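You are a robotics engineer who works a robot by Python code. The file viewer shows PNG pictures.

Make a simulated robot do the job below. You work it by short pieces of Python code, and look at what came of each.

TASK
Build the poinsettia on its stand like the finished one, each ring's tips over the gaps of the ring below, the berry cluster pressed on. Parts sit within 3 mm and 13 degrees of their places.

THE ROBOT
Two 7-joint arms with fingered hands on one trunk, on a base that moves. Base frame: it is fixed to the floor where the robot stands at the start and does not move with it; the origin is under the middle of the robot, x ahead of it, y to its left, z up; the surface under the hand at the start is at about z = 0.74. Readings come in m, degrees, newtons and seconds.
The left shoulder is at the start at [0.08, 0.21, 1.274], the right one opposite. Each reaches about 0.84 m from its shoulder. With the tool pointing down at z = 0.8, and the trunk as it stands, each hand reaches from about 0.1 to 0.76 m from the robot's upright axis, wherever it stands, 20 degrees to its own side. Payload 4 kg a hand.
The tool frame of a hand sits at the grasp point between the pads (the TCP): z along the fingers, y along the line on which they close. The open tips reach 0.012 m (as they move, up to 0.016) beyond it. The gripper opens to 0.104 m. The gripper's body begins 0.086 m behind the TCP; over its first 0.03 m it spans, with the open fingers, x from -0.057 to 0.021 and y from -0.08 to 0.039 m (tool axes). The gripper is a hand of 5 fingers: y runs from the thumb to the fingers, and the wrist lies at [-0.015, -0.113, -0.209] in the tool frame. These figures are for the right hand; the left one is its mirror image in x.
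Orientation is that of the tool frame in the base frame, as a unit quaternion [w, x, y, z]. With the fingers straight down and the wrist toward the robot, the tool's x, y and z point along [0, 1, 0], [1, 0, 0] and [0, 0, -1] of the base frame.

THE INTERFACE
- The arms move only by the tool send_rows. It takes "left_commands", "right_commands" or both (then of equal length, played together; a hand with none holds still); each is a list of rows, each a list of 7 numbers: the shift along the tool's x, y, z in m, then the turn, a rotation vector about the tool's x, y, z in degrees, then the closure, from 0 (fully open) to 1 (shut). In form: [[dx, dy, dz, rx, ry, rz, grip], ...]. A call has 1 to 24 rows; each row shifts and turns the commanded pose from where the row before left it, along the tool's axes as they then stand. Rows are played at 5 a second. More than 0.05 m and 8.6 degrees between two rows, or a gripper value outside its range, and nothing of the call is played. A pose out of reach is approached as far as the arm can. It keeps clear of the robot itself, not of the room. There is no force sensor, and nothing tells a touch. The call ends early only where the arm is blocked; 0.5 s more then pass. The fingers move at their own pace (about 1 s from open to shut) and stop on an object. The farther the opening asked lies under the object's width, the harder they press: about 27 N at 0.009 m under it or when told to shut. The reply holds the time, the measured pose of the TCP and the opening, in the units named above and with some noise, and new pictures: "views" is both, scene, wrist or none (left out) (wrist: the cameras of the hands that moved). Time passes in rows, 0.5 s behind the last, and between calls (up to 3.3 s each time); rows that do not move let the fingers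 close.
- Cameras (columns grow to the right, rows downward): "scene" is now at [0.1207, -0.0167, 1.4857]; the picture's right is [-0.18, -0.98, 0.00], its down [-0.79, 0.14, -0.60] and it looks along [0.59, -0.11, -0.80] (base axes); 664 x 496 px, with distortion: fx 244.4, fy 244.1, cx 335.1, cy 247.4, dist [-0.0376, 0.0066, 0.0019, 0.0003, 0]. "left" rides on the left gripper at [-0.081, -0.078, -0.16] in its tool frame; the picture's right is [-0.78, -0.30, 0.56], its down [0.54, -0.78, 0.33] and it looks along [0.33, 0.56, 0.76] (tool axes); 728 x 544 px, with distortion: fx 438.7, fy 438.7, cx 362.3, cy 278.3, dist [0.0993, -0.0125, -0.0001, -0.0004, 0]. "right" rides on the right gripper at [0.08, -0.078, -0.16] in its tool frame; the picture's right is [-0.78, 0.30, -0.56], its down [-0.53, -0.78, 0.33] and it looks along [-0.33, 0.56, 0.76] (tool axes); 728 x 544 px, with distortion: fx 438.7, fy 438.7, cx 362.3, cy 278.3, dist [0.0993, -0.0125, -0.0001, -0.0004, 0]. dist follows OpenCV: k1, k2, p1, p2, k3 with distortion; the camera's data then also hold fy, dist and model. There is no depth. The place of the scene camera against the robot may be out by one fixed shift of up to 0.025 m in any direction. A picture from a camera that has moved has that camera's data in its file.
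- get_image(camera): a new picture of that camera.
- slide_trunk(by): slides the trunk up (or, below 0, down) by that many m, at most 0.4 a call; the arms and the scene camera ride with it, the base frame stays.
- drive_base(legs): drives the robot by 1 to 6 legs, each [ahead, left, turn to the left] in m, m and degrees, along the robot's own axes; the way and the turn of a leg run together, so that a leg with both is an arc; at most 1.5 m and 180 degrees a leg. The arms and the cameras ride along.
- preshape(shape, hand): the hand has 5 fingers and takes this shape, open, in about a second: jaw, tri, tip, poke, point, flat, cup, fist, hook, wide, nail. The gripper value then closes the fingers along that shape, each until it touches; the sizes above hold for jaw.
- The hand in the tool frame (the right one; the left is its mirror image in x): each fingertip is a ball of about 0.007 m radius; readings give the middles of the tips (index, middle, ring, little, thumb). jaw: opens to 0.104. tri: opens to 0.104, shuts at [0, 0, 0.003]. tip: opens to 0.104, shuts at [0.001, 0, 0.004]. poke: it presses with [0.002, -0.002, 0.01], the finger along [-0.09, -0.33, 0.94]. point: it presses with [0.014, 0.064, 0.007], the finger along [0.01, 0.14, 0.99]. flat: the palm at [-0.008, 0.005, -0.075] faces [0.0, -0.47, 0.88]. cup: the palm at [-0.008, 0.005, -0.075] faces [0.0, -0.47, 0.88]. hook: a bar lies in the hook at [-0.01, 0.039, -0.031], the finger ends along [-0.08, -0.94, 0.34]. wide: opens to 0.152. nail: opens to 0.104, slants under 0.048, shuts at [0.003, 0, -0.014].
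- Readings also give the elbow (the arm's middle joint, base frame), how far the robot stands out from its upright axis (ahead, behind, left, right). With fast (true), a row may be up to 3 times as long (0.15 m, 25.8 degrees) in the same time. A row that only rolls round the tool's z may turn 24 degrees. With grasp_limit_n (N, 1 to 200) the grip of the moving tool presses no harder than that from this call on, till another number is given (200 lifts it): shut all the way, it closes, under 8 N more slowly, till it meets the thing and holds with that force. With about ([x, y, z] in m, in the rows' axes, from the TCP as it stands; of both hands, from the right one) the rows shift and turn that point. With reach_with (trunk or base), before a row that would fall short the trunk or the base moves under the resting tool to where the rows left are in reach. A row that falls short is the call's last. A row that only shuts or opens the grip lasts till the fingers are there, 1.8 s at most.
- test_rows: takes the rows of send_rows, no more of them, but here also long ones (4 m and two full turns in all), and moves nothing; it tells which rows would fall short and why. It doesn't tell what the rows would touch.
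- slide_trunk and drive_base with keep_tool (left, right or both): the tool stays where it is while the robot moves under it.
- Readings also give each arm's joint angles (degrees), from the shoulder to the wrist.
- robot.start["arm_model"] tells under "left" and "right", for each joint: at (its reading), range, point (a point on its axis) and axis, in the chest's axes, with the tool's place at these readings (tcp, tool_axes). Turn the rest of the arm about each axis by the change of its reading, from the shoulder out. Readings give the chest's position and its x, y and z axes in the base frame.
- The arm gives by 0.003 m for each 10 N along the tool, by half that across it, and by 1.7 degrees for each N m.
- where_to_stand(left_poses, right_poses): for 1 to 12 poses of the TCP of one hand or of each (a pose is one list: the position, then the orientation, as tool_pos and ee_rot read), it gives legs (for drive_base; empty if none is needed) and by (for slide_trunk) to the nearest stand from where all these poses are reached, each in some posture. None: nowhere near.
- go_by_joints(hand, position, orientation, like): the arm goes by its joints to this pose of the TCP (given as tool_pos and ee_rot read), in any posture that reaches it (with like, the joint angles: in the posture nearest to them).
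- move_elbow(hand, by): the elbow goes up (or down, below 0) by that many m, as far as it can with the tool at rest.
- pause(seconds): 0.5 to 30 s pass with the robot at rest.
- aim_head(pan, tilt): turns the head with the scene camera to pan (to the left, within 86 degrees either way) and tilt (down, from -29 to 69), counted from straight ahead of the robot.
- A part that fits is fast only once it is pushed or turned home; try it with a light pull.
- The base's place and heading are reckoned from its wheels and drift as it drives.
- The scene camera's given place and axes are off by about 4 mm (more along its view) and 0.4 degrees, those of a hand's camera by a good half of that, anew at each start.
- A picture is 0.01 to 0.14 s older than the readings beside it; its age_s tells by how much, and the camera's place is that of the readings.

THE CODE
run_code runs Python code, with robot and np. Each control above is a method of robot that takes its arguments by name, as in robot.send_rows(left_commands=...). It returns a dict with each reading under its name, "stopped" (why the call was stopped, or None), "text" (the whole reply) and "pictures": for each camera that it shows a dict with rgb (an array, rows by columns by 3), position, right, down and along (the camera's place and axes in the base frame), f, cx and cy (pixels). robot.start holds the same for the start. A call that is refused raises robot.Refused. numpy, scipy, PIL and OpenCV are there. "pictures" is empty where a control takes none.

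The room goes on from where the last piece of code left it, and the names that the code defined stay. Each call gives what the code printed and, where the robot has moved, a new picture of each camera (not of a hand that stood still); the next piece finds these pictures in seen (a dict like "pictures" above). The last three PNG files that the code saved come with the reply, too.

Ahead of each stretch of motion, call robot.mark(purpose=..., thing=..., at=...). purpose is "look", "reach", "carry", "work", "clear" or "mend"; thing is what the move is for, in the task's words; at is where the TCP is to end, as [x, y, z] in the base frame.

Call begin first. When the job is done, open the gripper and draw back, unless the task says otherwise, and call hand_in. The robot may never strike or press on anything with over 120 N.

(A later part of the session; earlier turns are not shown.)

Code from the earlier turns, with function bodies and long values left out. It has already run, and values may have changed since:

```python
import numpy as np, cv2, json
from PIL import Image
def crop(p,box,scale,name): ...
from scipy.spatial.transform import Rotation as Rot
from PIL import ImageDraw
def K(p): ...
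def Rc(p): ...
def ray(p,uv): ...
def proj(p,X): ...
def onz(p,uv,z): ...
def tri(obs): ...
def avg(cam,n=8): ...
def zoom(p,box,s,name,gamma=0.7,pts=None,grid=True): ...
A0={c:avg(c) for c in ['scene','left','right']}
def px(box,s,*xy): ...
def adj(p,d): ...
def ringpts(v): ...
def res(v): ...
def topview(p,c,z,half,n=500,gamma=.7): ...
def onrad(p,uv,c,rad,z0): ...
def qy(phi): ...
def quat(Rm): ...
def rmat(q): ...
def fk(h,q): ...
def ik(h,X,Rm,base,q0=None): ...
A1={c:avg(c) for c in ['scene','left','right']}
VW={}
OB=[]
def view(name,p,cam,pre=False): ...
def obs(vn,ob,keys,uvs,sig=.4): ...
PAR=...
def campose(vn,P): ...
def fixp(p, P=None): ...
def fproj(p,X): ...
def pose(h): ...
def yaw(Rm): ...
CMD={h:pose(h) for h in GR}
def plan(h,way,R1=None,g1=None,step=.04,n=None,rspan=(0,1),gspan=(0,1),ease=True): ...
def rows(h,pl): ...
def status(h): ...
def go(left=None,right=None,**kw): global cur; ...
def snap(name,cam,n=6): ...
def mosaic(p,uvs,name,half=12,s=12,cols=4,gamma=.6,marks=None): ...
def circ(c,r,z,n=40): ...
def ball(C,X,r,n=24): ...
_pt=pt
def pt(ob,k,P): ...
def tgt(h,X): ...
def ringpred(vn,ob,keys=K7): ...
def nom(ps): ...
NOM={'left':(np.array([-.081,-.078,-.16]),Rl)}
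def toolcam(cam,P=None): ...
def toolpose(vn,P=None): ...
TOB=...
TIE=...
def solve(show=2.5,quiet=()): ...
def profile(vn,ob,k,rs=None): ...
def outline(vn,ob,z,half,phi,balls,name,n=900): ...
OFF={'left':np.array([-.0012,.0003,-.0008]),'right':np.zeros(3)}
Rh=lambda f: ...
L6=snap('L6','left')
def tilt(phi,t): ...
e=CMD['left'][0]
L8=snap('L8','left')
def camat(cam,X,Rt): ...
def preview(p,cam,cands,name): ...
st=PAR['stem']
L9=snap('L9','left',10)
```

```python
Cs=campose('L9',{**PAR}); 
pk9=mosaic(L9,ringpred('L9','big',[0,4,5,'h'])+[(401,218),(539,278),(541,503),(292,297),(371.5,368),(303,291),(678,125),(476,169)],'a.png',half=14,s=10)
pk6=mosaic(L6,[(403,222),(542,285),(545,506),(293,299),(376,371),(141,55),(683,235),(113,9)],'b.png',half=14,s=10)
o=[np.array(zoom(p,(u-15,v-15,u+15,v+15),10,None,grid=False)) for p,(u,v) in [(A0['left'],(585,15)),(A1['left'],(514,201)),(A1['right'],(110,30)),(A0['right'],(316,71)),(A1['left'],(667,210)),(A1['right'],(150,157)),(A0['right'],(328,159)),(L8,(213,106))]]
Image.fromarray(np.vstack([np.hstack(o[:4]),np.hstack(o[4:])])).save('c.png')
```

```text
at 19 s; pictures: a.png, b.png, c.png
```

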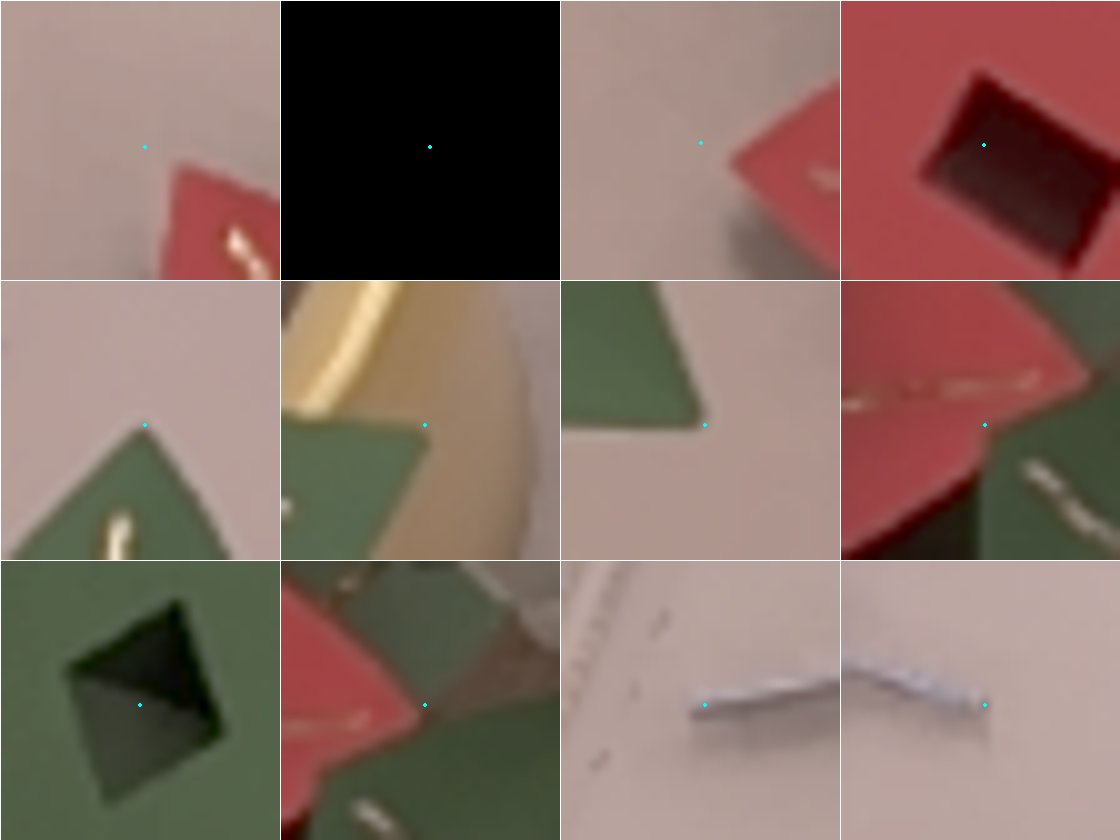

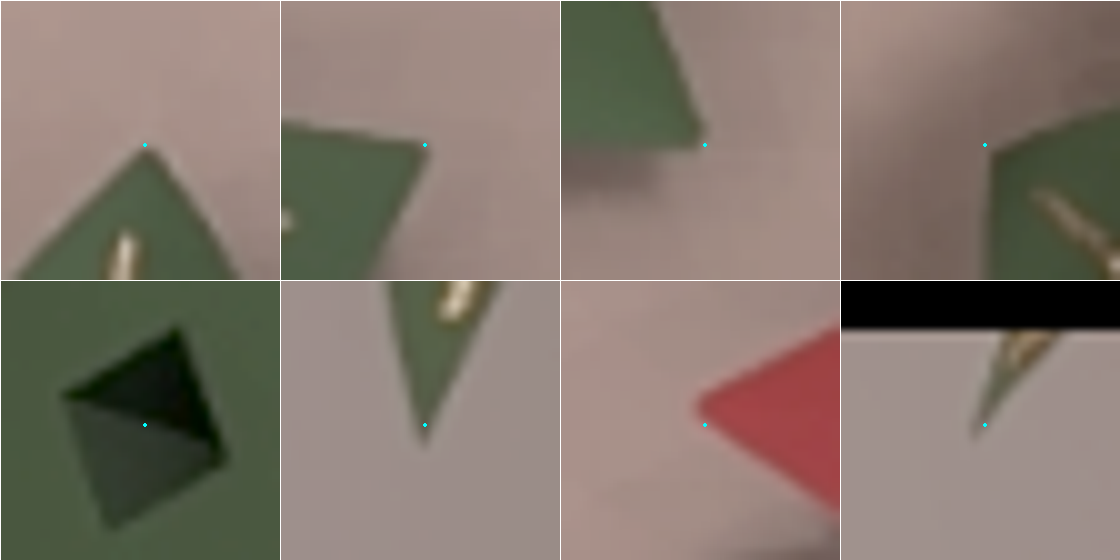

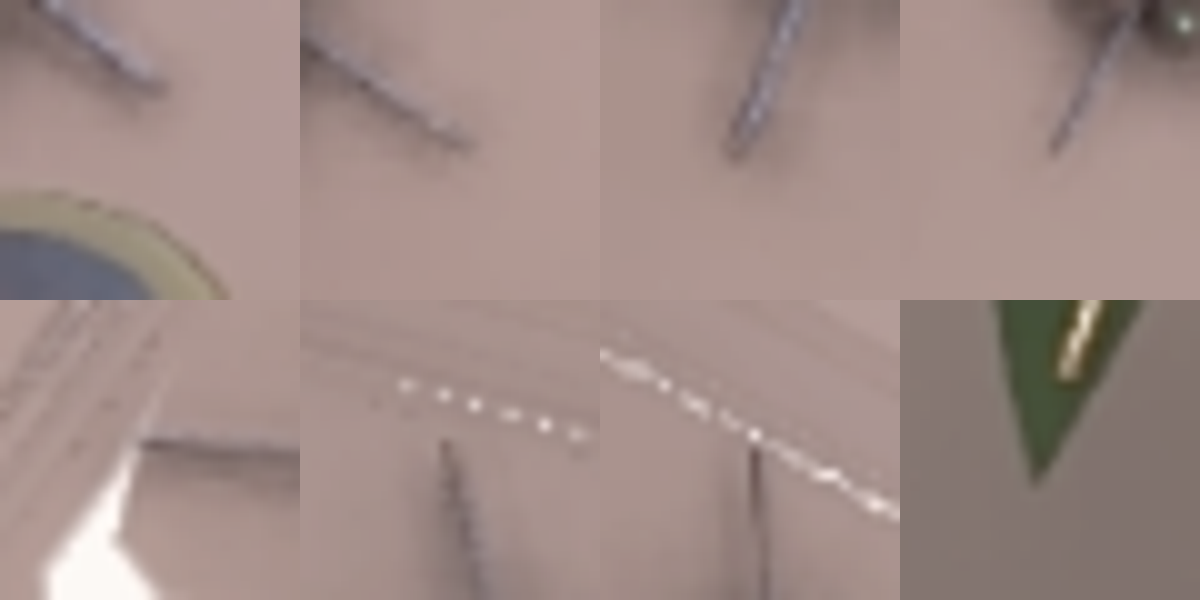

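```python
from scipy.ndimage import map_coordinates, gaussian_filter1d
obs('L9','big',[0,5,'h'],pk9((176,158),(726,163),(1024,173)),.35)
PAR['held']=np.r_[.7198-.003,-.021+.001,.911,.919,.0741,np.radians(-57.7),0,0]
obs('L9','held',[0,1,2,5,'h'],pk9((145,421),(434,433),(706,431),(985,436),(144,702)),.3)
PAR['green3']=PAR['green2'].copy()
obs('L6','green3',[0,1,2,5,'h'],pk6((148,141),(434,145),(708,151),(990,152),(145,429)),.3)
obs('L6','fin',[4],pk6((424,453)),.5); obs('L6','big',[5],pk6((690,404)),.4)
obs('L8','fin',[4],[(211.1,109.8)],.5)
PAR['berryW1']=np.array([.88,-.16,.745]); PAR['berryW2']=np.array([.75,-.28,.75])
def c30(u,v,x,y): return (u-15+(x%300)/10-.5,v-15+(y%300)/10-.5)
obs('L0','berryW1',['c'],[c30(585,15,162,88)],.6);obs('L1','berryW1',['c'],[c30(514,201,467,146)],.6);obs('R1','berryW1',['c'],[c30(110,30,735,157)],.6);obs('R0','berryW1',['c'],[c30(316,71,1053,152)],.6);obs('L9','berryW1',['c'],pk9((987,709)),.6)
obs('L1','berryW2',['c'],[c30(667,210,140,443)],.7);obs('R1','berryW2',['c'],[c30(150,157,446,440)],.6);obs('R0','berryW2',['c'],[c30(328,159,754,448)],.7);obs('L9','berryW2',['c'],pk9((690,710)),.6)
obs('L9','stem',['top','col','q0','q1'],px((395,150),9,(188,378),(525,727),(498,781),(572,734)),.3)
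obs('L9','stem',['foot'],px((395,150),9,(692,908)),.7)
_pt0=_pt
def pt(ob,k,P):
    v=P[ob]
    if ob.startswith('held'):
        flat=_pt0('ring',k,{'ring':v}); c=np.array([v[0],v[1],v[3]]); return c+Rot.from_rotvec([v[6],v[7],0]).apply(flat-c)
    return _pt0(ob,k,P)
def shape_tie(a,b): return lambda P:np.array([P[a][4]-P[b][4],(P[a][3]-P[a][2])-(P[b][3]-P[b][2])])/.00005
TIE+=[lambda P:(P['green3'][2:5]-P['green'][2:5])/.0001,shape_tie('held','green'),lambda P:P['held'][6:8]/.008,lambda P:np.array([P['fin'][4]-P['green'][4]])/.0002]
Q=('mscene','pre','green','green2','green3','berryW1','berryW2')
solve(quiet=Q)
def edges(vn,c,r,z,sign=1,w=5,n=90,thr=12,ch=lambda a:a[...,0]+a[...,1]-a[...,2]):
    C=campose(vn,PAR); im=ch(C['rgb'].astype(float)); out=[]
    for t in np.linspace(0,2*np.pi,n,endpoint=False):
        u=np.array([np.cos(t),np.sin(t),0]); a=fproj(C,np.array([c[0],c[1],z])+np.outer([r,r+.001],u)); d=(a[1]-a[0]); d/=np.linalg.norm(d)
        s=np.arange(-w,w+.01,.1); q=a[0]+s[:,None]*d
        if q.min()<2 or q[:,0].max()>725 or q[:,1].max()>541: continue
        g=sign*gaussian_filter1d(map_coordinates(im,[q[:,1],q[:,0]],order=3,prefilter=True) if False else map_coordinates(im,[q[:,1],q[:,0]],order=1),4,order=1)*10
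        pk=[i for i in range(5,len(s)-5) if g[i]>thr and g[i]>=g[i-1] and g[i]>g[i+1]]
        if pk: out.append(q[pk[0]])
    return np.array(out)
st=PAR['stem']
ims=[]
for vn,box in [('L9',(405,180,565,330)),('L1',(440,215,565,335)),('L0',(490,0,615,125))]:
    E=edges(vn,st,.0385,st[2]); ims.append(zoom(campose(vn,PAR),box,6,'abc'[len(ims)]+'.png',pts=E)); print(vn,np.round([1000*np.hypot(*(onz(campose(vn,PAR),e,st[2])-st[:3])[:2]) for e in E[::3]],1))
```

```text
cost 1020.5 320
mleft [-0.0008  0.      0.0048 -0.0009  0.0017  0.0039] sd [0.4 0.4 1.5 1.5 1.5 2. ] 
mright [ 0.0001  0.0022 -0.0023 -0.0017 -0.0004  0.0006] sd [1.4 1.4 1.6 2.4 2.3 2.2] 
big [ 0.6196 -0.0427  0.7515  0.7539  0.0622 -0.4523] sd [0.9 0.6 1.4 1.4 0.1 2.6] -25.9
small [ 0.5506 -0.1475  0.7548  0.7538  0.0439  0.9495] sd [1.  0.7 1.5 1.5 0.2 4.2] 54.4
stem [ 0.7783 -0.1031  0.8071  0.839   0.8891 -0.6134  0.0029] sd [ 1.2  0.6  1.6  1.6  1.5 48.3  0.1] -35.1
berry [ 0.6301 -0.1835  0.755 ] sd [1.2 0.8 2.2] 
fin [0.8876 0.0186 0.8456 0.8984 0.0741 0.0376] sd [1.1 0.7 1.3 1.6 0.2 4.8] 2.2
held [ 0.717  -0.0196  0.9111  0.9191  0.0741 -1.0072 -0.      0.    ] sd [1.  0.5 1.4 1.4 0.2 2.9 5.2 3.7] -57.7
  res ('L3', 'green', 1) [-0.497  -1.0328]
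  res ('L9', 'held', 0) [-0.155   0.9847]
  res ('L9', 'held', 2) [ 0.9154 -0.6042]
  res ('L9', 'held', 5) [-0.8393  0.0942]
  res ('L0', 'berryW1', 'c') [-24.8187   6.7707]
  res ('L1', 'berryW1', 'c') [-23.0707   6.043 ]
  res ('R1', 'berryW1', 'c') [-19.8615 -28.4433]
  res ('R0', 'berryW1', 'c') [ -7.0441 -18.4844]
  res ('L9', 'berryW1', 'c') [-28.2299  13.6769]
  res ('L1', 'berryW2', 'c') [  9.6035 -27.6466]
  res ('R1', 'berryW2', 'c') [28.4659 -1.8196]
  res ('R0', 'berryW2', 'c') [19.2055  3.2677]
  res ('L9', 'berryW2', 'c') [  2.9366 -37.6926]
L9 [39.7 39.8 39.7 39.9 40.2 39.9 39.7 39.8 39.8 39.7 39.7 39.6 39.4 39.4 39.7 39.6 39.5 39.3 39.5]
L1 [43.7 39.8 40.1 39.9 39.6 39.8 40.3 40.1 40.1 39.7 40.3 40.4 39.9 39.8 39.7 39.8 39.9 39.8 39.6 39.3 39.3 39.5 39.5 39.1 39.1 39.8 39.6 39.1 39.3 39.4]
L0 [40.8 39.7 39.8 39.8 39.8 40.5 40.  40.  39.9 39.9 39.9 39.7 39.8 39.7 39.8 39.6 39.5 39.3 39.4 39.5 39.6 39.5 39.4 39.4 39.7 40.2 39.9 39.9 45.  43.8]
at 19 s; pictures: a.png, b.png, c.png
```

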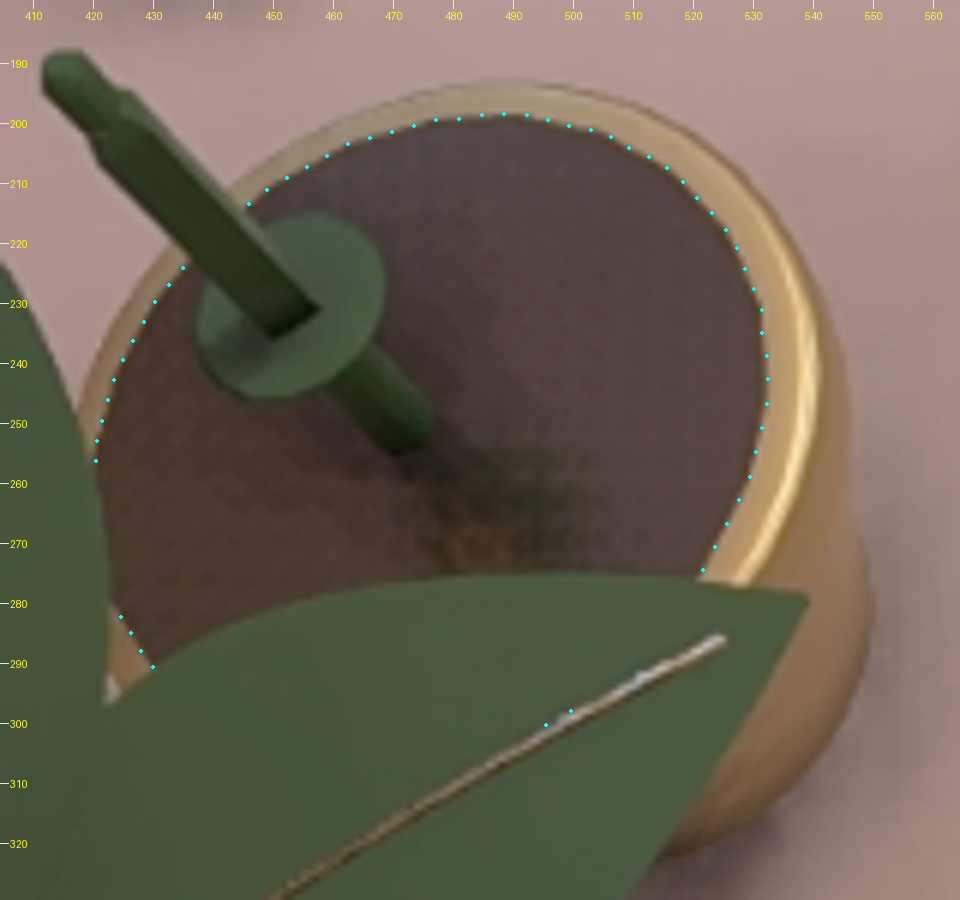

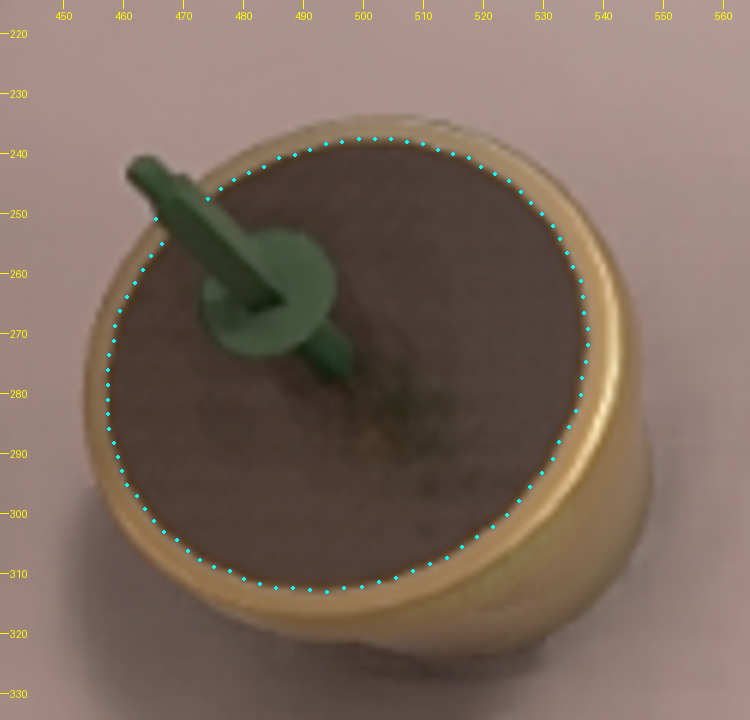

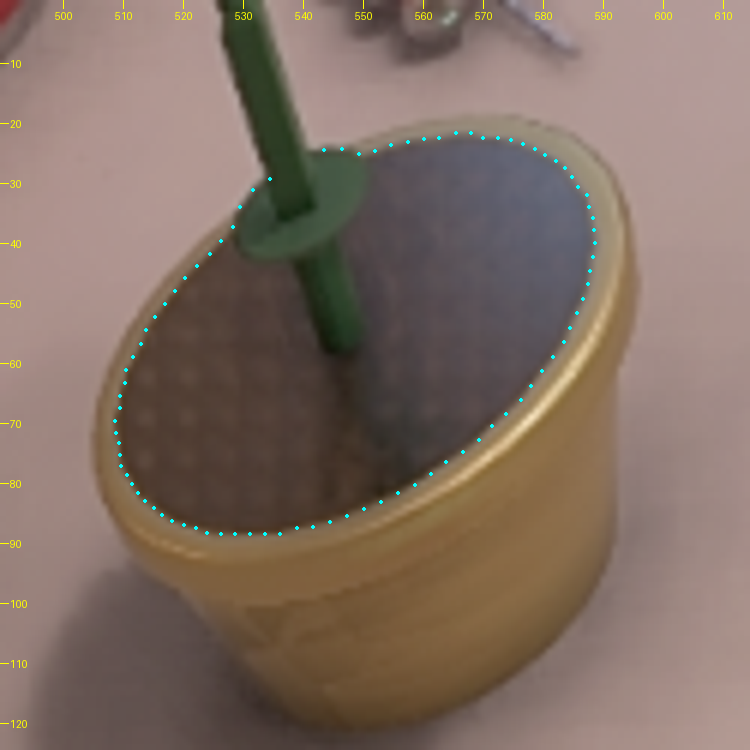

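```python
EOB=[]  # (view, stem object, uv array, sigma): soil edge
PAR['rim']=np.array([0.,.0397])  # height over the stem's foot, radius
def rays(p,uv):
    n=cv2.undistortPointsIter(np.array(uv,float).reshape(-1,1,2),K(p),np.array(p['dist'],float),None,None,(3,50,1e-9)).reshape(-1,2); return np.c_[n,np.ones(len(n))]
def add_rim(vn,ob='stem',tol=.0009,sig=.0004,w=5):
    st=PAR[ob]; C=campose(vn,PAR); E=edges(vn,st,PAR['rim'][1]-.001,st[2]+PAR['rim'][0],w=w)
    rr=np.array([np.hypot(*(onz(C,e,st[2]+PAR['rim'][0])-st[:3])[:2]) for e in E]); E=E[abs(rr-np.median(rr))<tol]
    EOB[:]=[e for e in EOB if e[0]!=vn]; EOB.append((vn,ob,rays(C,E),sig)); return E
for vn in ['L9','L1','L0','R0']: print(vn,len(add_rim(vn)))
def solve(show=2.5,quiet=(),it=6):
    for vn in VW: PAR.setdefault('v'+vn,np.zeros(6))
    used=sorted({o[0] for o in OB}|{e[0] for e in EOB})
    keys=[k for k in PAR if k[0]!='v' or k[1:] in used]; sz=np.cumsum([0]+[len(PAR[k]) for k in keys])
    un=lambda x:{k:x[sz[i]:sz[i+1]] for i,k in enumerate(keys)}
    OB.sort(key=lambda o:o[0]); grp={vn:[o for o in OB if o[0]==vn] for vn in used}
    UV={vn:np.array([o[3] for o in g]) for vn,g in grp.items()}; SG={vn:np.array([[o[4]] for o in g]) for vn,g in grp.items()}
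    def f(x):
        P=un(x); o=[P['mleft']/np.repeat([.002,.003],3),P['mright']/np.repeat([.002,.003],3),P['mscene']/np.repeat([.013,.006],3),P['pre']/[.006,.006,.01]]
        o+=[P['v'+vn]/np.repeat([.0005,.0012],3) for vn in used]+[t(P) for t in TIE]
        TC={c:toolcam(c,P) for c in NOM}
        o+=[(fproj(TC[c],np.array(X))[0]-uv)/s for c,X,uv,s in TOB]
        C={vn:campose(vn,P) for vn in used}
        for vn,ob,n,s in EOB:
            d=n@Rc(C[vn]).T; X=C[vn]['position']+d*((P[ob][2]+P['rim'][0]-C[vn]['position'][2])/d[:,2:]); o.append((np.hypot(X[:,0]-P[ob][0],X[:,1]-P[ob][1])-P['rim'][1])/s)
        cache={}
        def gp(ob,k):
            if (ob,k) not in cache: cache[ob,k]=pt(ob,k,P)
            return cache[ob,k]
        o+=[((fproj(C[vn],np.array([gp(q[1],q[2]) for q in grp[vn]]))-UV[vn])/SG[vn]).ravel() for vn in used if grp[vn]]
        return np.concatenate(o)
    x=np.concatenate([PAR[k] for k in keys])
    for i in range(it):
        r=f(x); J=np.stack([(f(x+1e-6*e)-r)/1e-6 for e in np.eye(len(x))],1); w=(1+(r/2.5)**2)**-.25 if i else np.ones(len(r))
        H=(J*w[:,None]).T@(J*w[:,None])+np.eye(len(x))*10; dx=-np.linalg.solve(H,(J*w[:,None]).T@(r*w)); x=x+dx
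        if abs(dx).max()<2e-5: break
    r=f(x); PAR.update({k:v.copy() for k,v in un(x).items()}); global COV,IDX; COV=np.linalg.inv(H); IDX={k:sz[i] for i,k in enumerate(keys)}; sd=un(np.sqrt(np.diag(COV)))
    print('chi2',round(r@r,1),len(r)-len(x))
    for k in keys:
        if k[0]!='v' and k not in quiet: print(k,PAR[k],'sd',np.round(sd[k]*1000,1), np.round(np.degrees(PAR[k][5]),1) if len(PAR[k])>5 and k[0]!='m' else '')
    for o,ee in zip(OB,r[-2*len(OB):].reshape(-1,2)):
        if np.abs(ee).max()>show: print('  res',o[:3],ee*o[4])
def rel(a,b='stem'):
    i,j=IDX[a],IDX[b]; Cv=COV[i:i+2,i:i+2]+COV[j:j+2,j:j+2]-COV[i:i+2,j:j+2]-COV[j:j+2,i:i+2]
    print(a,'- stem mm',np.round((PAR[a][:2]-PAR[b][:2])*1000,2),'sd',np.round(np.sqrt(np.diag(Cv))*1000,2),'hub top over pin ball',round((PAR[a][3]-PAR[b][4])*1000,1),'tilt',np.round(np.degrees(PAR[a][6:8]),2) if len(PAR[a])>6 else '')
import time; t=time.time(); solve(quiet=Q); print(time.time()-t); rel('held')
st=PAR['stem']
def stemwire(st,a=None,zs=None):
    a=a or st[6]; o=[]
    for k in range(4):
        t=st[5]+np.radians(45+90*k)
        o+=[[st[0]+a*1.414*np.cos(t),st[1]+a*1.414*np.sin(t),z] for z in np.linspace(st[3],st[3]+.038,12)]
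    return np.array(o)
for vn,box,nm in [('L9',(405,180,475,250),'a'),('L1',(450,228,520,298),'b'),('L0',(510,0,580,70),'c')]:
    C=campose(vn,PAR); zoom(C,box,14,nm+'.png',gamma=.5,pts=np.vstack([fproj(C,stemwire(st)),fproj(C,circ(st,.01,st[3])),ball(C,pt('stem','top',PAR),.0022,12)]))
```

```text
L9 55
L1 87
L0 82
R0 53
chi2 220.6 564
mleft [-0.0005  0.      0.0048 -0.0018 -0.      0.002 ] sd [0.4 0.4 1.2 1.3 1.3 1.6] 
mright [-0.0006  0.0021 -0.003  -0.0007  0.0003  0.0016] sd [1.2 1.1 1.2 1.9 1.8 1.9] 
big [ 0.6197 -0.0427  0.7514  0.7538  0.0622 -0.4519] sd [0.8 0.5 1.2 1.2 0.1 2.3] -25.9
small [ 0.5506 -0.1476  0.7546  0.7537  0.044   0.948 ] sd [0.9 0.6 1.3 1.3 0.2 3.8] 54.3
stem [ 0.7779 -0.1025  0.8079  0.84    0.8896 -0.5294  0.0029] sd [ 0.9  0.5  1.3  1.2  1.1 35.   0.1] -30.3
berry [ 0.6304 -0.1835  0.7546] sd [1.1 0.8 2. ] 
fin [0.8875 0.0191 0.8456 0.8984 0.0742 0.0364] sd [1.  0.6 1.1 1.3 0.2 4.5] 2.1
held [ 0.7169 -0.0193  0.9106  0.9187  0.0741 -1.0091 -0.0119  0.0008] sd [0.9 0.5 1.2 1.1 0.2 2.4 3.9 3. ] -57.8
rim [-0.      0.0397] sd [0.5 0.1] 
  res ('L3', 'green', 1) [-0.5    -1.0061]
1.8767712116241455
held - stem mm [-60.99  83.2 ] sd [0.43 0.26] hub top over pin ball 29.1 tilt [-0.68  0.04]
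at 19 s; pictures: a.png, b.png, c.png
```

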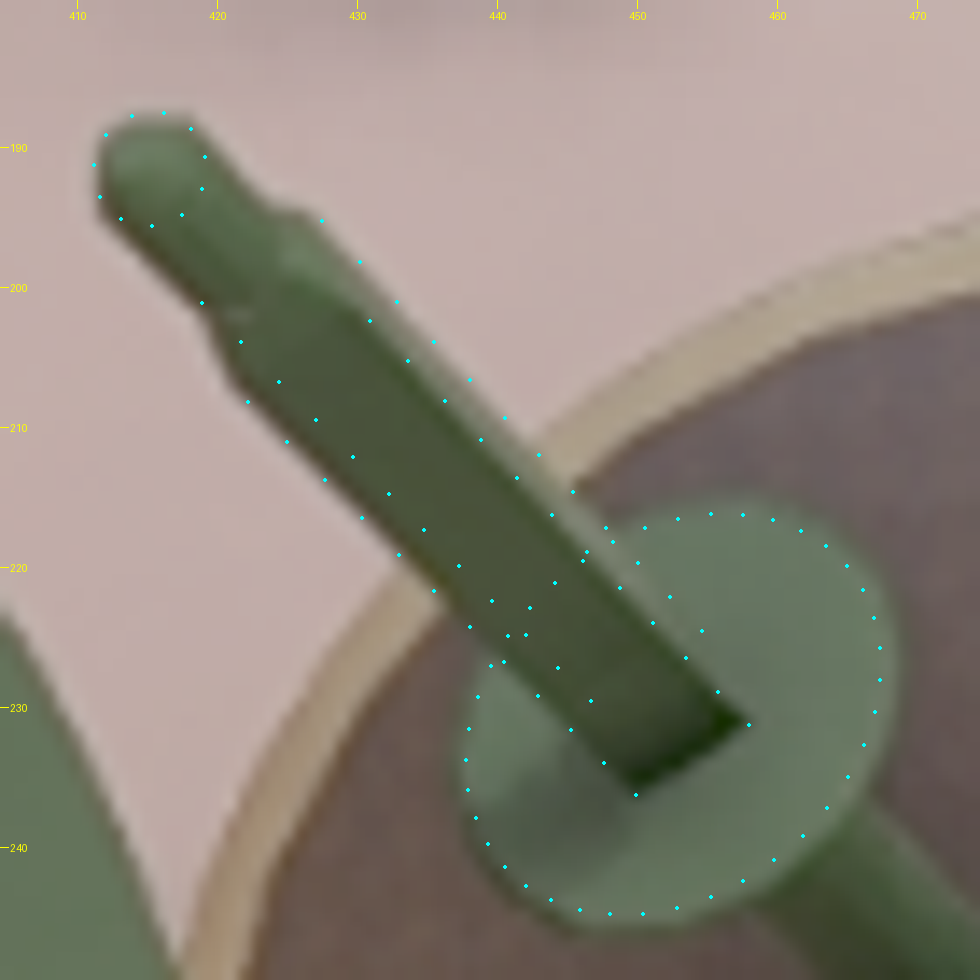

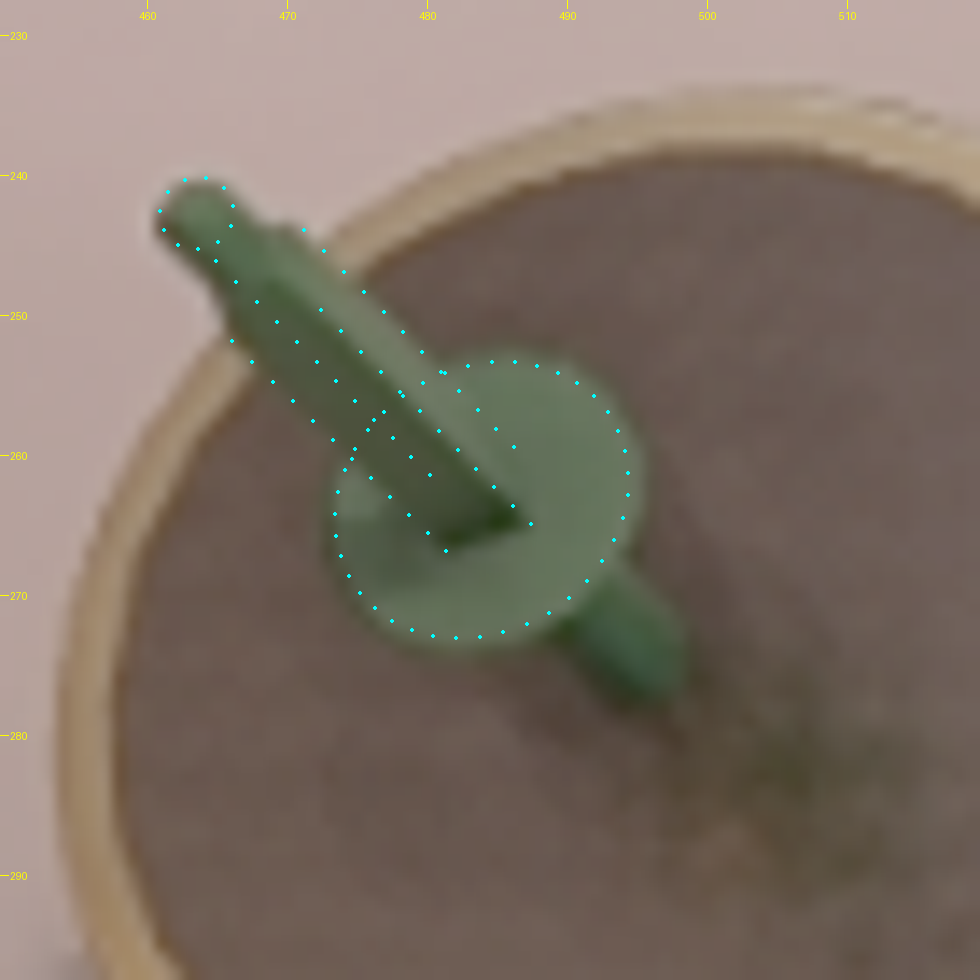

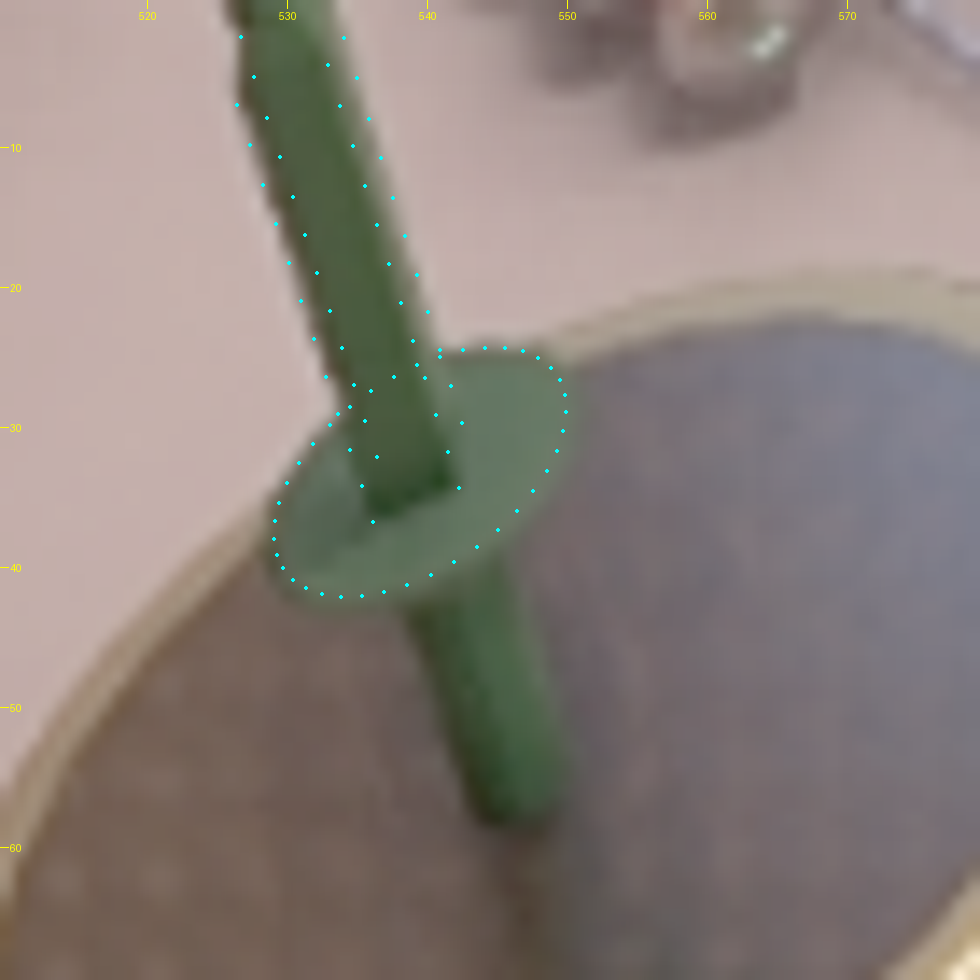

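```python
def ringmove(h,ob,dz,dyaw=0,dxy=None,stem='stem'):
    # command pose that puts the held hub over the stem; the turn is about the hub
    p,Rm=CMD[h]; Rz=Rot.from_euler('z',dyaw,degrees=True).as_matrix(); hub=pt(ob,'h',PAR); c=hub+OFF[h]
    d=np.r_[PAR[stem][:2]-hub[:2],dz] if dxy is None else np.r_[dxy,dz]
    return c+d+Rz@(p-c),Rz@Rm
e,R1=ringmove('left','held',-.009,-.8)
p0=CMD['left'][0]
go(left=plan('left',[p0+(e-p0)*[.7,.7,.2],e],R1,n=7))
L10=snap('L10','left',10); print(L10['position'])
PAR['vL10']=np.zeros(6)
C=campose('L10',PAR)
zoom(C,(380,290,580,500),5,'a.png',pts=fproj(C,circ(st,.0397,st[2],90)))
```

```text
left t 21.0 pos [ 0.7819 -0.1037  0.908 ] yaw -28.25 z [ 0.0195 -0.0093 -0.9998] open 0.09 cmd-meas [-0.9  0.4 -2. ] stopped None
   tips [[-0.009, 0.05, 0.0045], [0.009, 0.0515, 0.0041], [0.0249, -0.0037, -0.0662], [0.0359, -0.0051, -0.0708], [0.0003, -0.0519, 0.0038]] q [-13.5, 28.5, -2.4, 80.0, -0.1, -70.1, 2.1] chest [0.204, -0.0209, 1.2738]
[ 0.6721 -0.1365  1.0655]
at 21 s; pictures: scene, left, a.png
```

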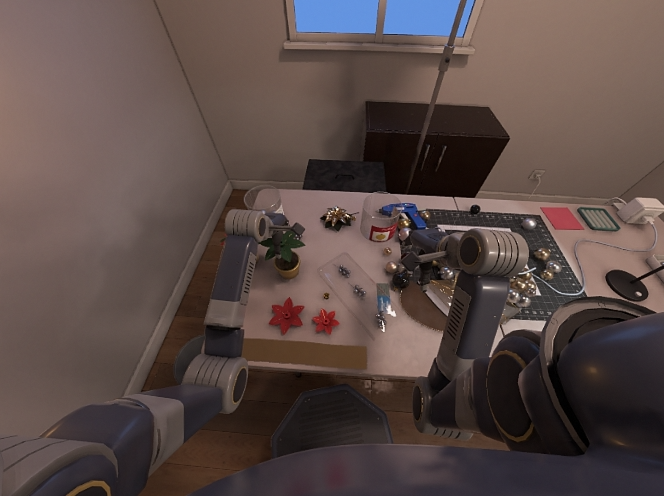

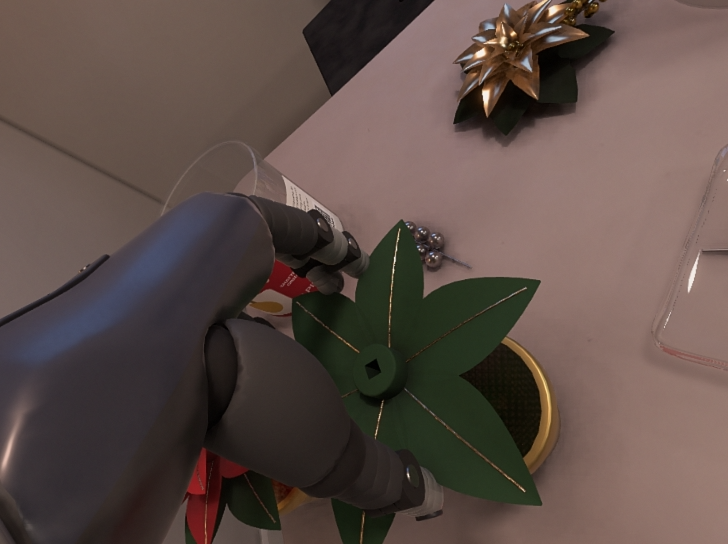

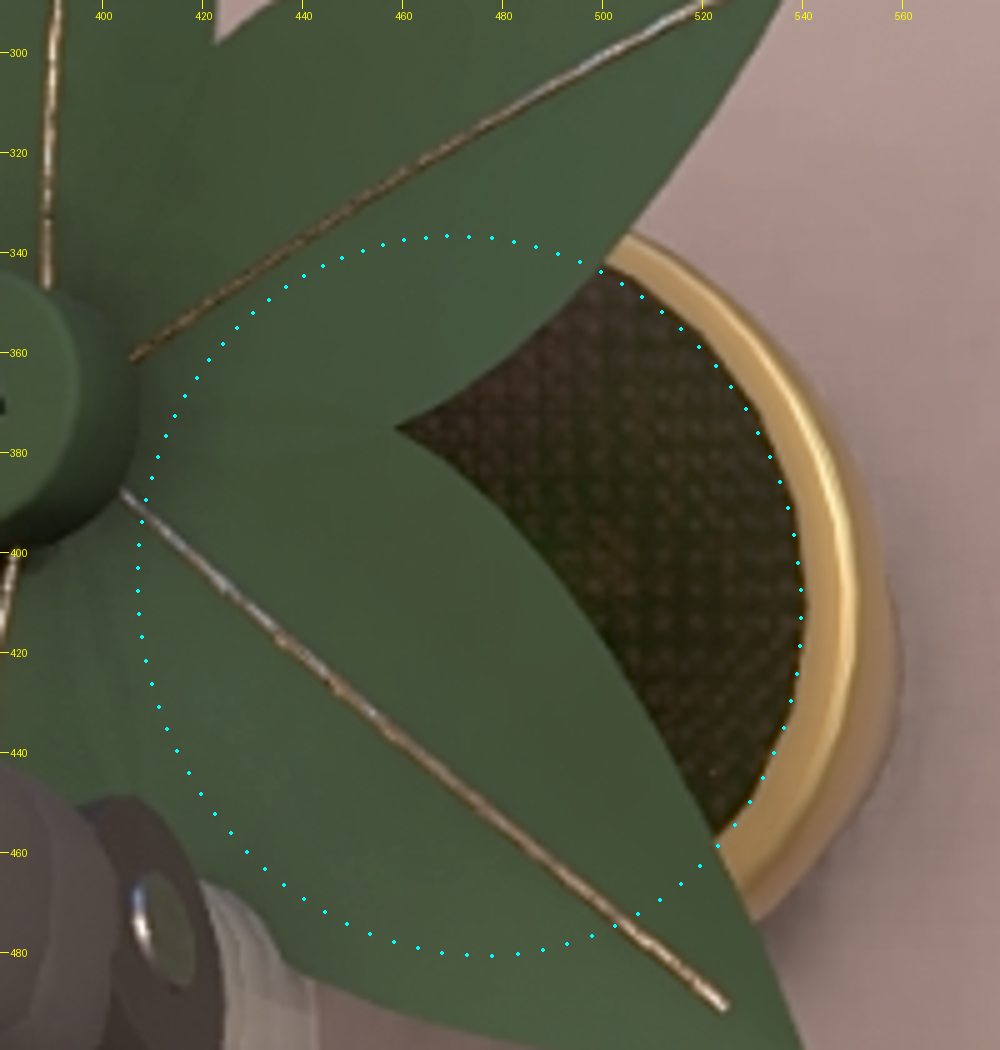

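```python
pk10=mosaic(L10,[(401,219),(540,279),(542,504),(292,298),(372,369),(471,268),(702,251),(277,531),(506,136),(614,30),(455,124),(577,102)],'a.png',half=14,s=10)
gp=[(A1['left'],[(563,107),(664,38),(529,91),(624,89)]),(L9,[(507,51),(462,49),(574,17),(574,17)]),(A1['right'],[(248,105),(299,126),(226,62),(236,31)])]
pks=[mosaic(p,u,'t%d.png'%i,half=14,s=10,gamma=.45) for i,(p,u) in enumerate(gp)]
Image.fromarray(np.vstack([np.array(Image.open('t%d.png'%i)) for i in range(3)])).save('b.png')
Image.fromarray(np.hstack([np.array(zoom(L10,(440,0,620,150),3,None,gamma=.45)),np.array(zoom(A1['left'],(505,0,685,150),3,None,gamma=.45))])).save('c.png')
Image.open('a.png').save('a.png');Image.open('b.png').save('b.png');Image.open('c.png').save('c.png')
```

```text
at 21 s; pictures: a.png, b.png, c.png
```

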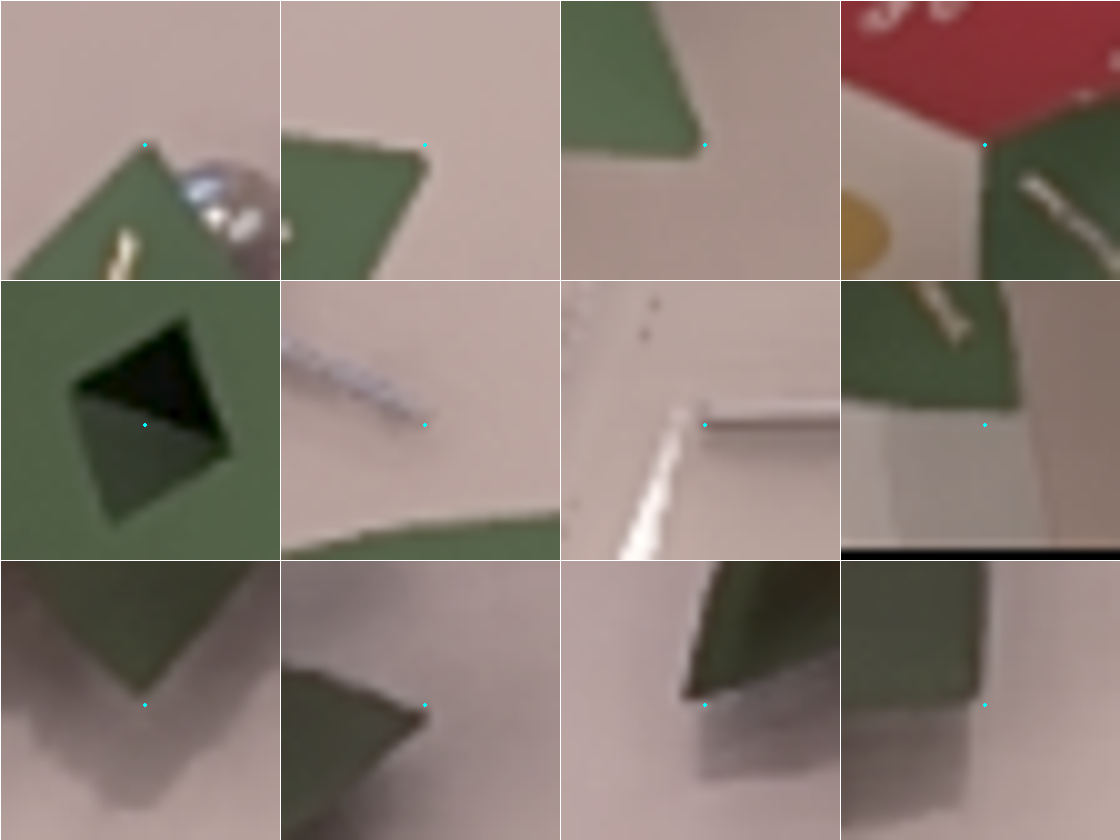

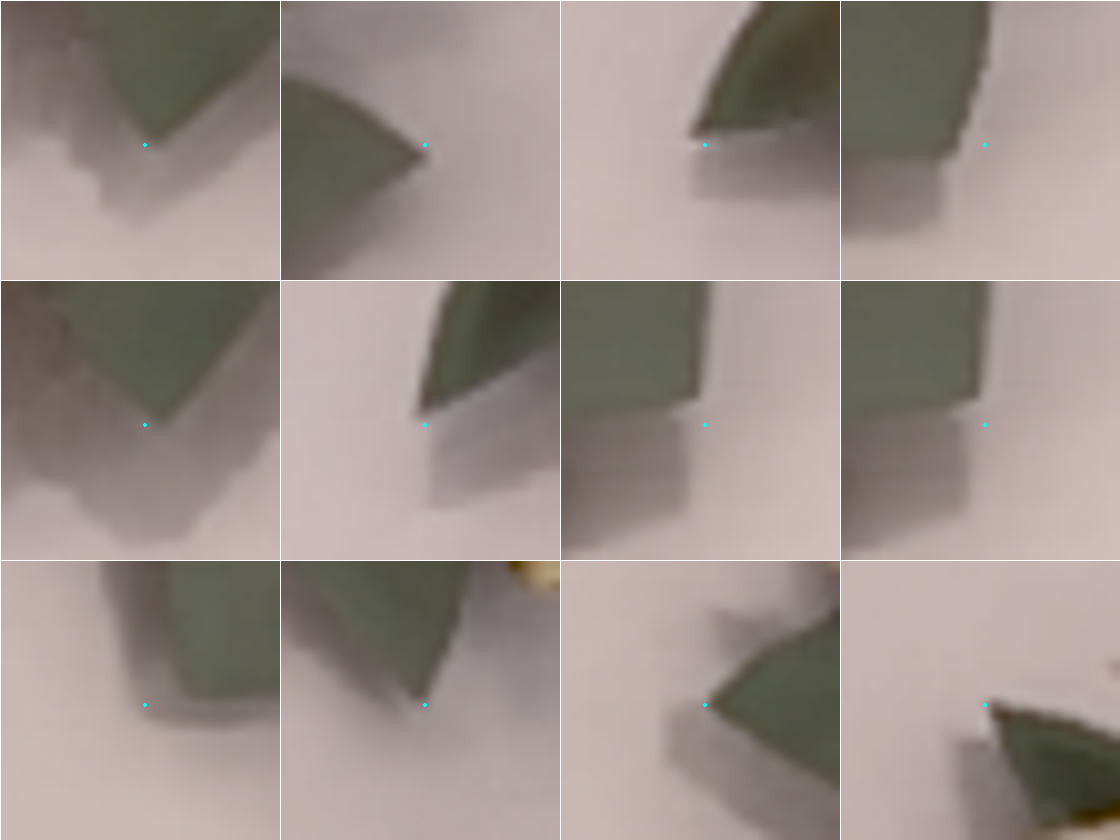

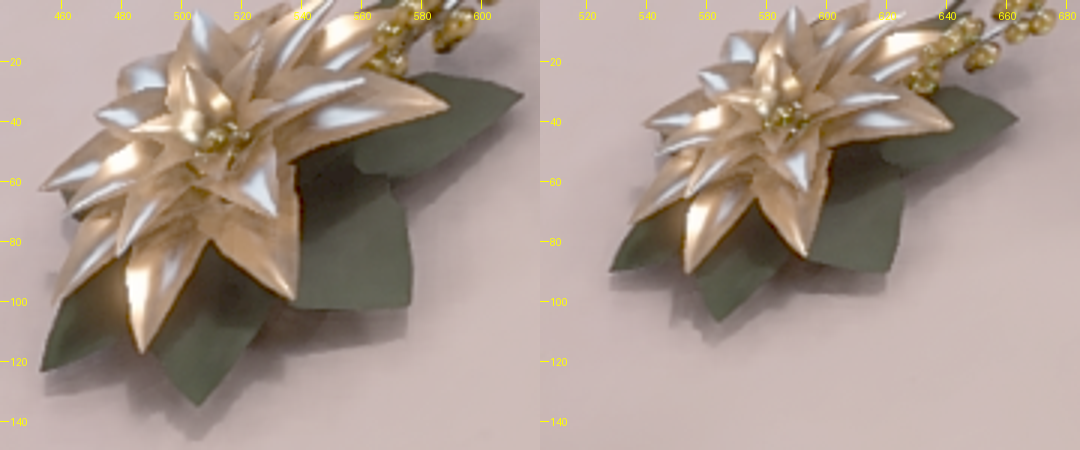

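```python
def land(name,lst,sig=.4):
    for vn,uv in lst: obs(vn,name,['c'],[uv],sig)
    if name not in PAR:
        PAR[name]=tri([(campose(vn,PAR),uv) for vn,uv in lst])[0]
g10=pk10((139,699),(433,715),(682,702),(977,702)); g1=pks[0]((155,151),(432,156),(689,141),(951,157)); g9=pks[1]((162,148),(417,139),(698,121)); gr=pks[2]((187,140),(420,147),(703,145),(986,140))
land('berryG0',[('L10',g10[0]),('L1',g1[0]),('L9',g9[0]),('R1',gr[2])])
land('berryG1',[('L10',g10[1]),('L1',g1[1]),('R1',gr[1])])
land('berryG2',[('L10',g10[2]),('L1',g1[2]),('L9',g9[1]),('R1',gr[3])])
land('berryG3',[('L10',g10[3]),('L1',g1[3]),('L9',g9[2]),('R1',gr[0])])
obs('L10','berryW1',['c'],pk10((424,417)),.6); obs('L10','berryW2',['c'],pk10((699,418)),.6)
obs('L10','fin',[2],pk10((1022,411)),.4)
PAR['held10']=PAR['held'].copy(); PAR['held10'][:4]+=[.061,-.083,-.009,-.009]
obs('L10','held10',[0,1,2,5,'h'],pk10((148,140),(433,156),(705,159),(983,143),(150,420)),.3)
def same_in_cam(a,va,b,vb,s=.0003):
    def t(P):
        Ca,Cb=campose(va,P),campose(vb,P)
        return np.concatenate([((pt(a,k,P)-Ca['position'])@Rc(Ca)-(pt(b,k,P)-Cb['position'])@Rc(Cb))/s for k in (0,2,4)])
    return t
TIE+=[shape_tie('held10','green'),same_in_cam('held','L9','held10','L10',.0005)]
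print(len(add_rim('L10')))
Q+=('berryG0','berryG1','berryG2','berryG3','mright','big','small','berry','fin','held')
solve(quiet=Q); rel('held10'); print(PAR['vL9'],PAR['vL10']); print(toolpose('L9')[0],toolpose('L10')[0],CMD['left'][0])
```

```text
23
chi2 102569.3 624
mleft [-0.0006  0.0004  0.0049 -0.0003  0.0006  0.0031] sd [0.3 0.3 1.2 1.2 1.2 1.5] 
stem [ 0.7781 -0.1029  0.807   0.8391  0.8889 -0.534   0.0029] sd [ 0.9  0.4  1.3  1.2  1.1 34.9  0.1] -30.6
rim [0.     0.0398] sd [0.5 0.1] 
held10 [ 0.7789 -0.1021  0.8991  0.9071  0.0741 -1.0221 -0.012   0.0007] sd [0.9 0.4 1.2 1.2 0.2 2.2 3.8 2.9] -58.6
  res ('L0', 'fin', 'top') [-1.9924  0.82  ]
  res ('L0', 'fin', 2) [-1.376  3.378]
  res ('L0', 'fin', 3) [-2.0447  0.8459]
  res ('L1', 'fin', 1) [0.7611 4.0118]
  res ('L1', 'fin', 2) [-1.1856  4.2196]
  res ('L1', 'fin', 3) [-1.5957  2.2613]
  res ('L10', 'fin', 2) [  21.4636 -125.9299]
  res ('L3', 'green', 1) [-0.4603 -1.0367]
held10 - stem mm [0.84 0.77] sd [0.34 0.21] hub top over pin ball 18.2 tilt [-0.69  0.04]
[ 0.001   0.0001 -0.0001  0.0001 -0.0008  0.0006] [ 0.0004  0.0005 -0.0016 -0.0006 -0.0001 -0.0011]
[ 0.7203 -0.0209  0.9167] [ 0.7827 -0.1039  0.9056] [ 0.781  -0.1033  0.906 ]
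at 21 s; pictures: none, as the robot has not moved
```

```python
OB[:]=[(o[0],o[1],3,o[3],o[4]) if o[:3]==('L10','fin',2) else o for o in OB]
solve(quiet=Q); rel('held10'); print(PAR['vL9'],PAR['vL10']); print(toolpose('L9')[0],toolpose('L10')[0],CMD['left'][0])
```

```text
chi2 240.5 624
mleft [-0.0005 -0.      0.0041 -0.0019  0.0002  0.0026] sd [0.3 0.3 1.2 1.2 1.2 1.4] 
stem [ 0.7775 -0.1029  0.8083  0.8404  0.8901 -0.5302  0.0029] sd [ 0.9  0.4  1.2  1.1  1.1 34.9  0.1] -30.4
rim [-0.      0.0397] sd [0.5 0.1] 
held10 [ 0.7778 -0.1018  0.9017  0.9097  0.0741 -1.0197 -0.0099  0.0014] sd [0.9 0.4 1.1 1.1 0.2 2.1 3.8 2.9] -58.4
  res ('L3', 'green', 1) [-0.5176 -1.0018]
held10 - stem mm [0.37 1.03] sd [0.31 0.2 ] hub top over pin ball 19.7 tilt [-0.57  0.08]
[ 0.0011  0.0001 -0.0001 -0.0005 -0.0014  0.0006] [-0.0001  0.0006  0.0004  0.0007  0.0001 -0.    ]
[ 0.7205 -0.021   0.9168] [ 0.7821 -0.1034  0.9075] [ 0.781  -0.1033  0.906 ]
at 21 s; pictures: none, as the robot has not moved
```

```python
e,R1=ringmove('left','held10',-.001,0)
go(left=[(e,R1,1),(e+[0,0,-.002],R1,1),(e+[0,0,-.005],R1,1),(e+[0,0,-.008],R1,1),(e+[0,0,-.0095],R1,1)])
L11=snap('L11','left',8)
def shift(pa,pb,uvs,h=12):
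    o=[]
    for u,v in uvs:
        u,v=int(round(u)),int(round(v)); f=lambda p,m:cv2.resize(p['rgb'][v-h-m:v+h+m,u-h-m:u+h+m].astype(np.float32),None,fx=8,fy=8,interpolation=cv2.INTER_CUBIC)
        c=cv2.matchTemplate(f(pb,6),f(pa,0),cv2.TM_CCOEFF_NORMED); _,mx,_,l=cv2.minMaxLoc(c); o.append((l[0]/8-6,l[1]/8-6,round(mx,2)))
    return o
GP=[(401,226),(533,282),(536,499),(372,368),(389,345)]
print(shift(L10,L11,GP))
Image.fromarray(np.hstack([zoom(p,(345,335,415,405),8,None,gamma=.5) for p in (L10,L11)])).save('a.png')
```

```text
left t 22.1 pos [ 0.7797 -0.104   0.8973] yaw -28.15 z [ 0.0216 -0.0127 -0.9997] open 0.09 cmd-meas [ 0.9 -0.3 -1.8] stopped None
   tips [[-0.009, 0.05, 0.0045], [0.009, 0.0515, 0.0041], [0.0249, -0.0037, -0.0662], [0.0359, -0.0051, -0.0708], [0.0003, -0.0519, 0.0038]] q [-13.6, 27.7, -2.5, 79.1, -0.2, -68.3, 2.2] chest [0.2039, -0.0209, 1.2738]
[(0.0, -0.5, 0.85), (0.0, 0.0, 1.0), (0.0, -0.125, 1.0), (0.0, 0.0, 1.0), (0.0, 0.0, 0.98)]
at 22 s; pictures: scene, left, a.png
```

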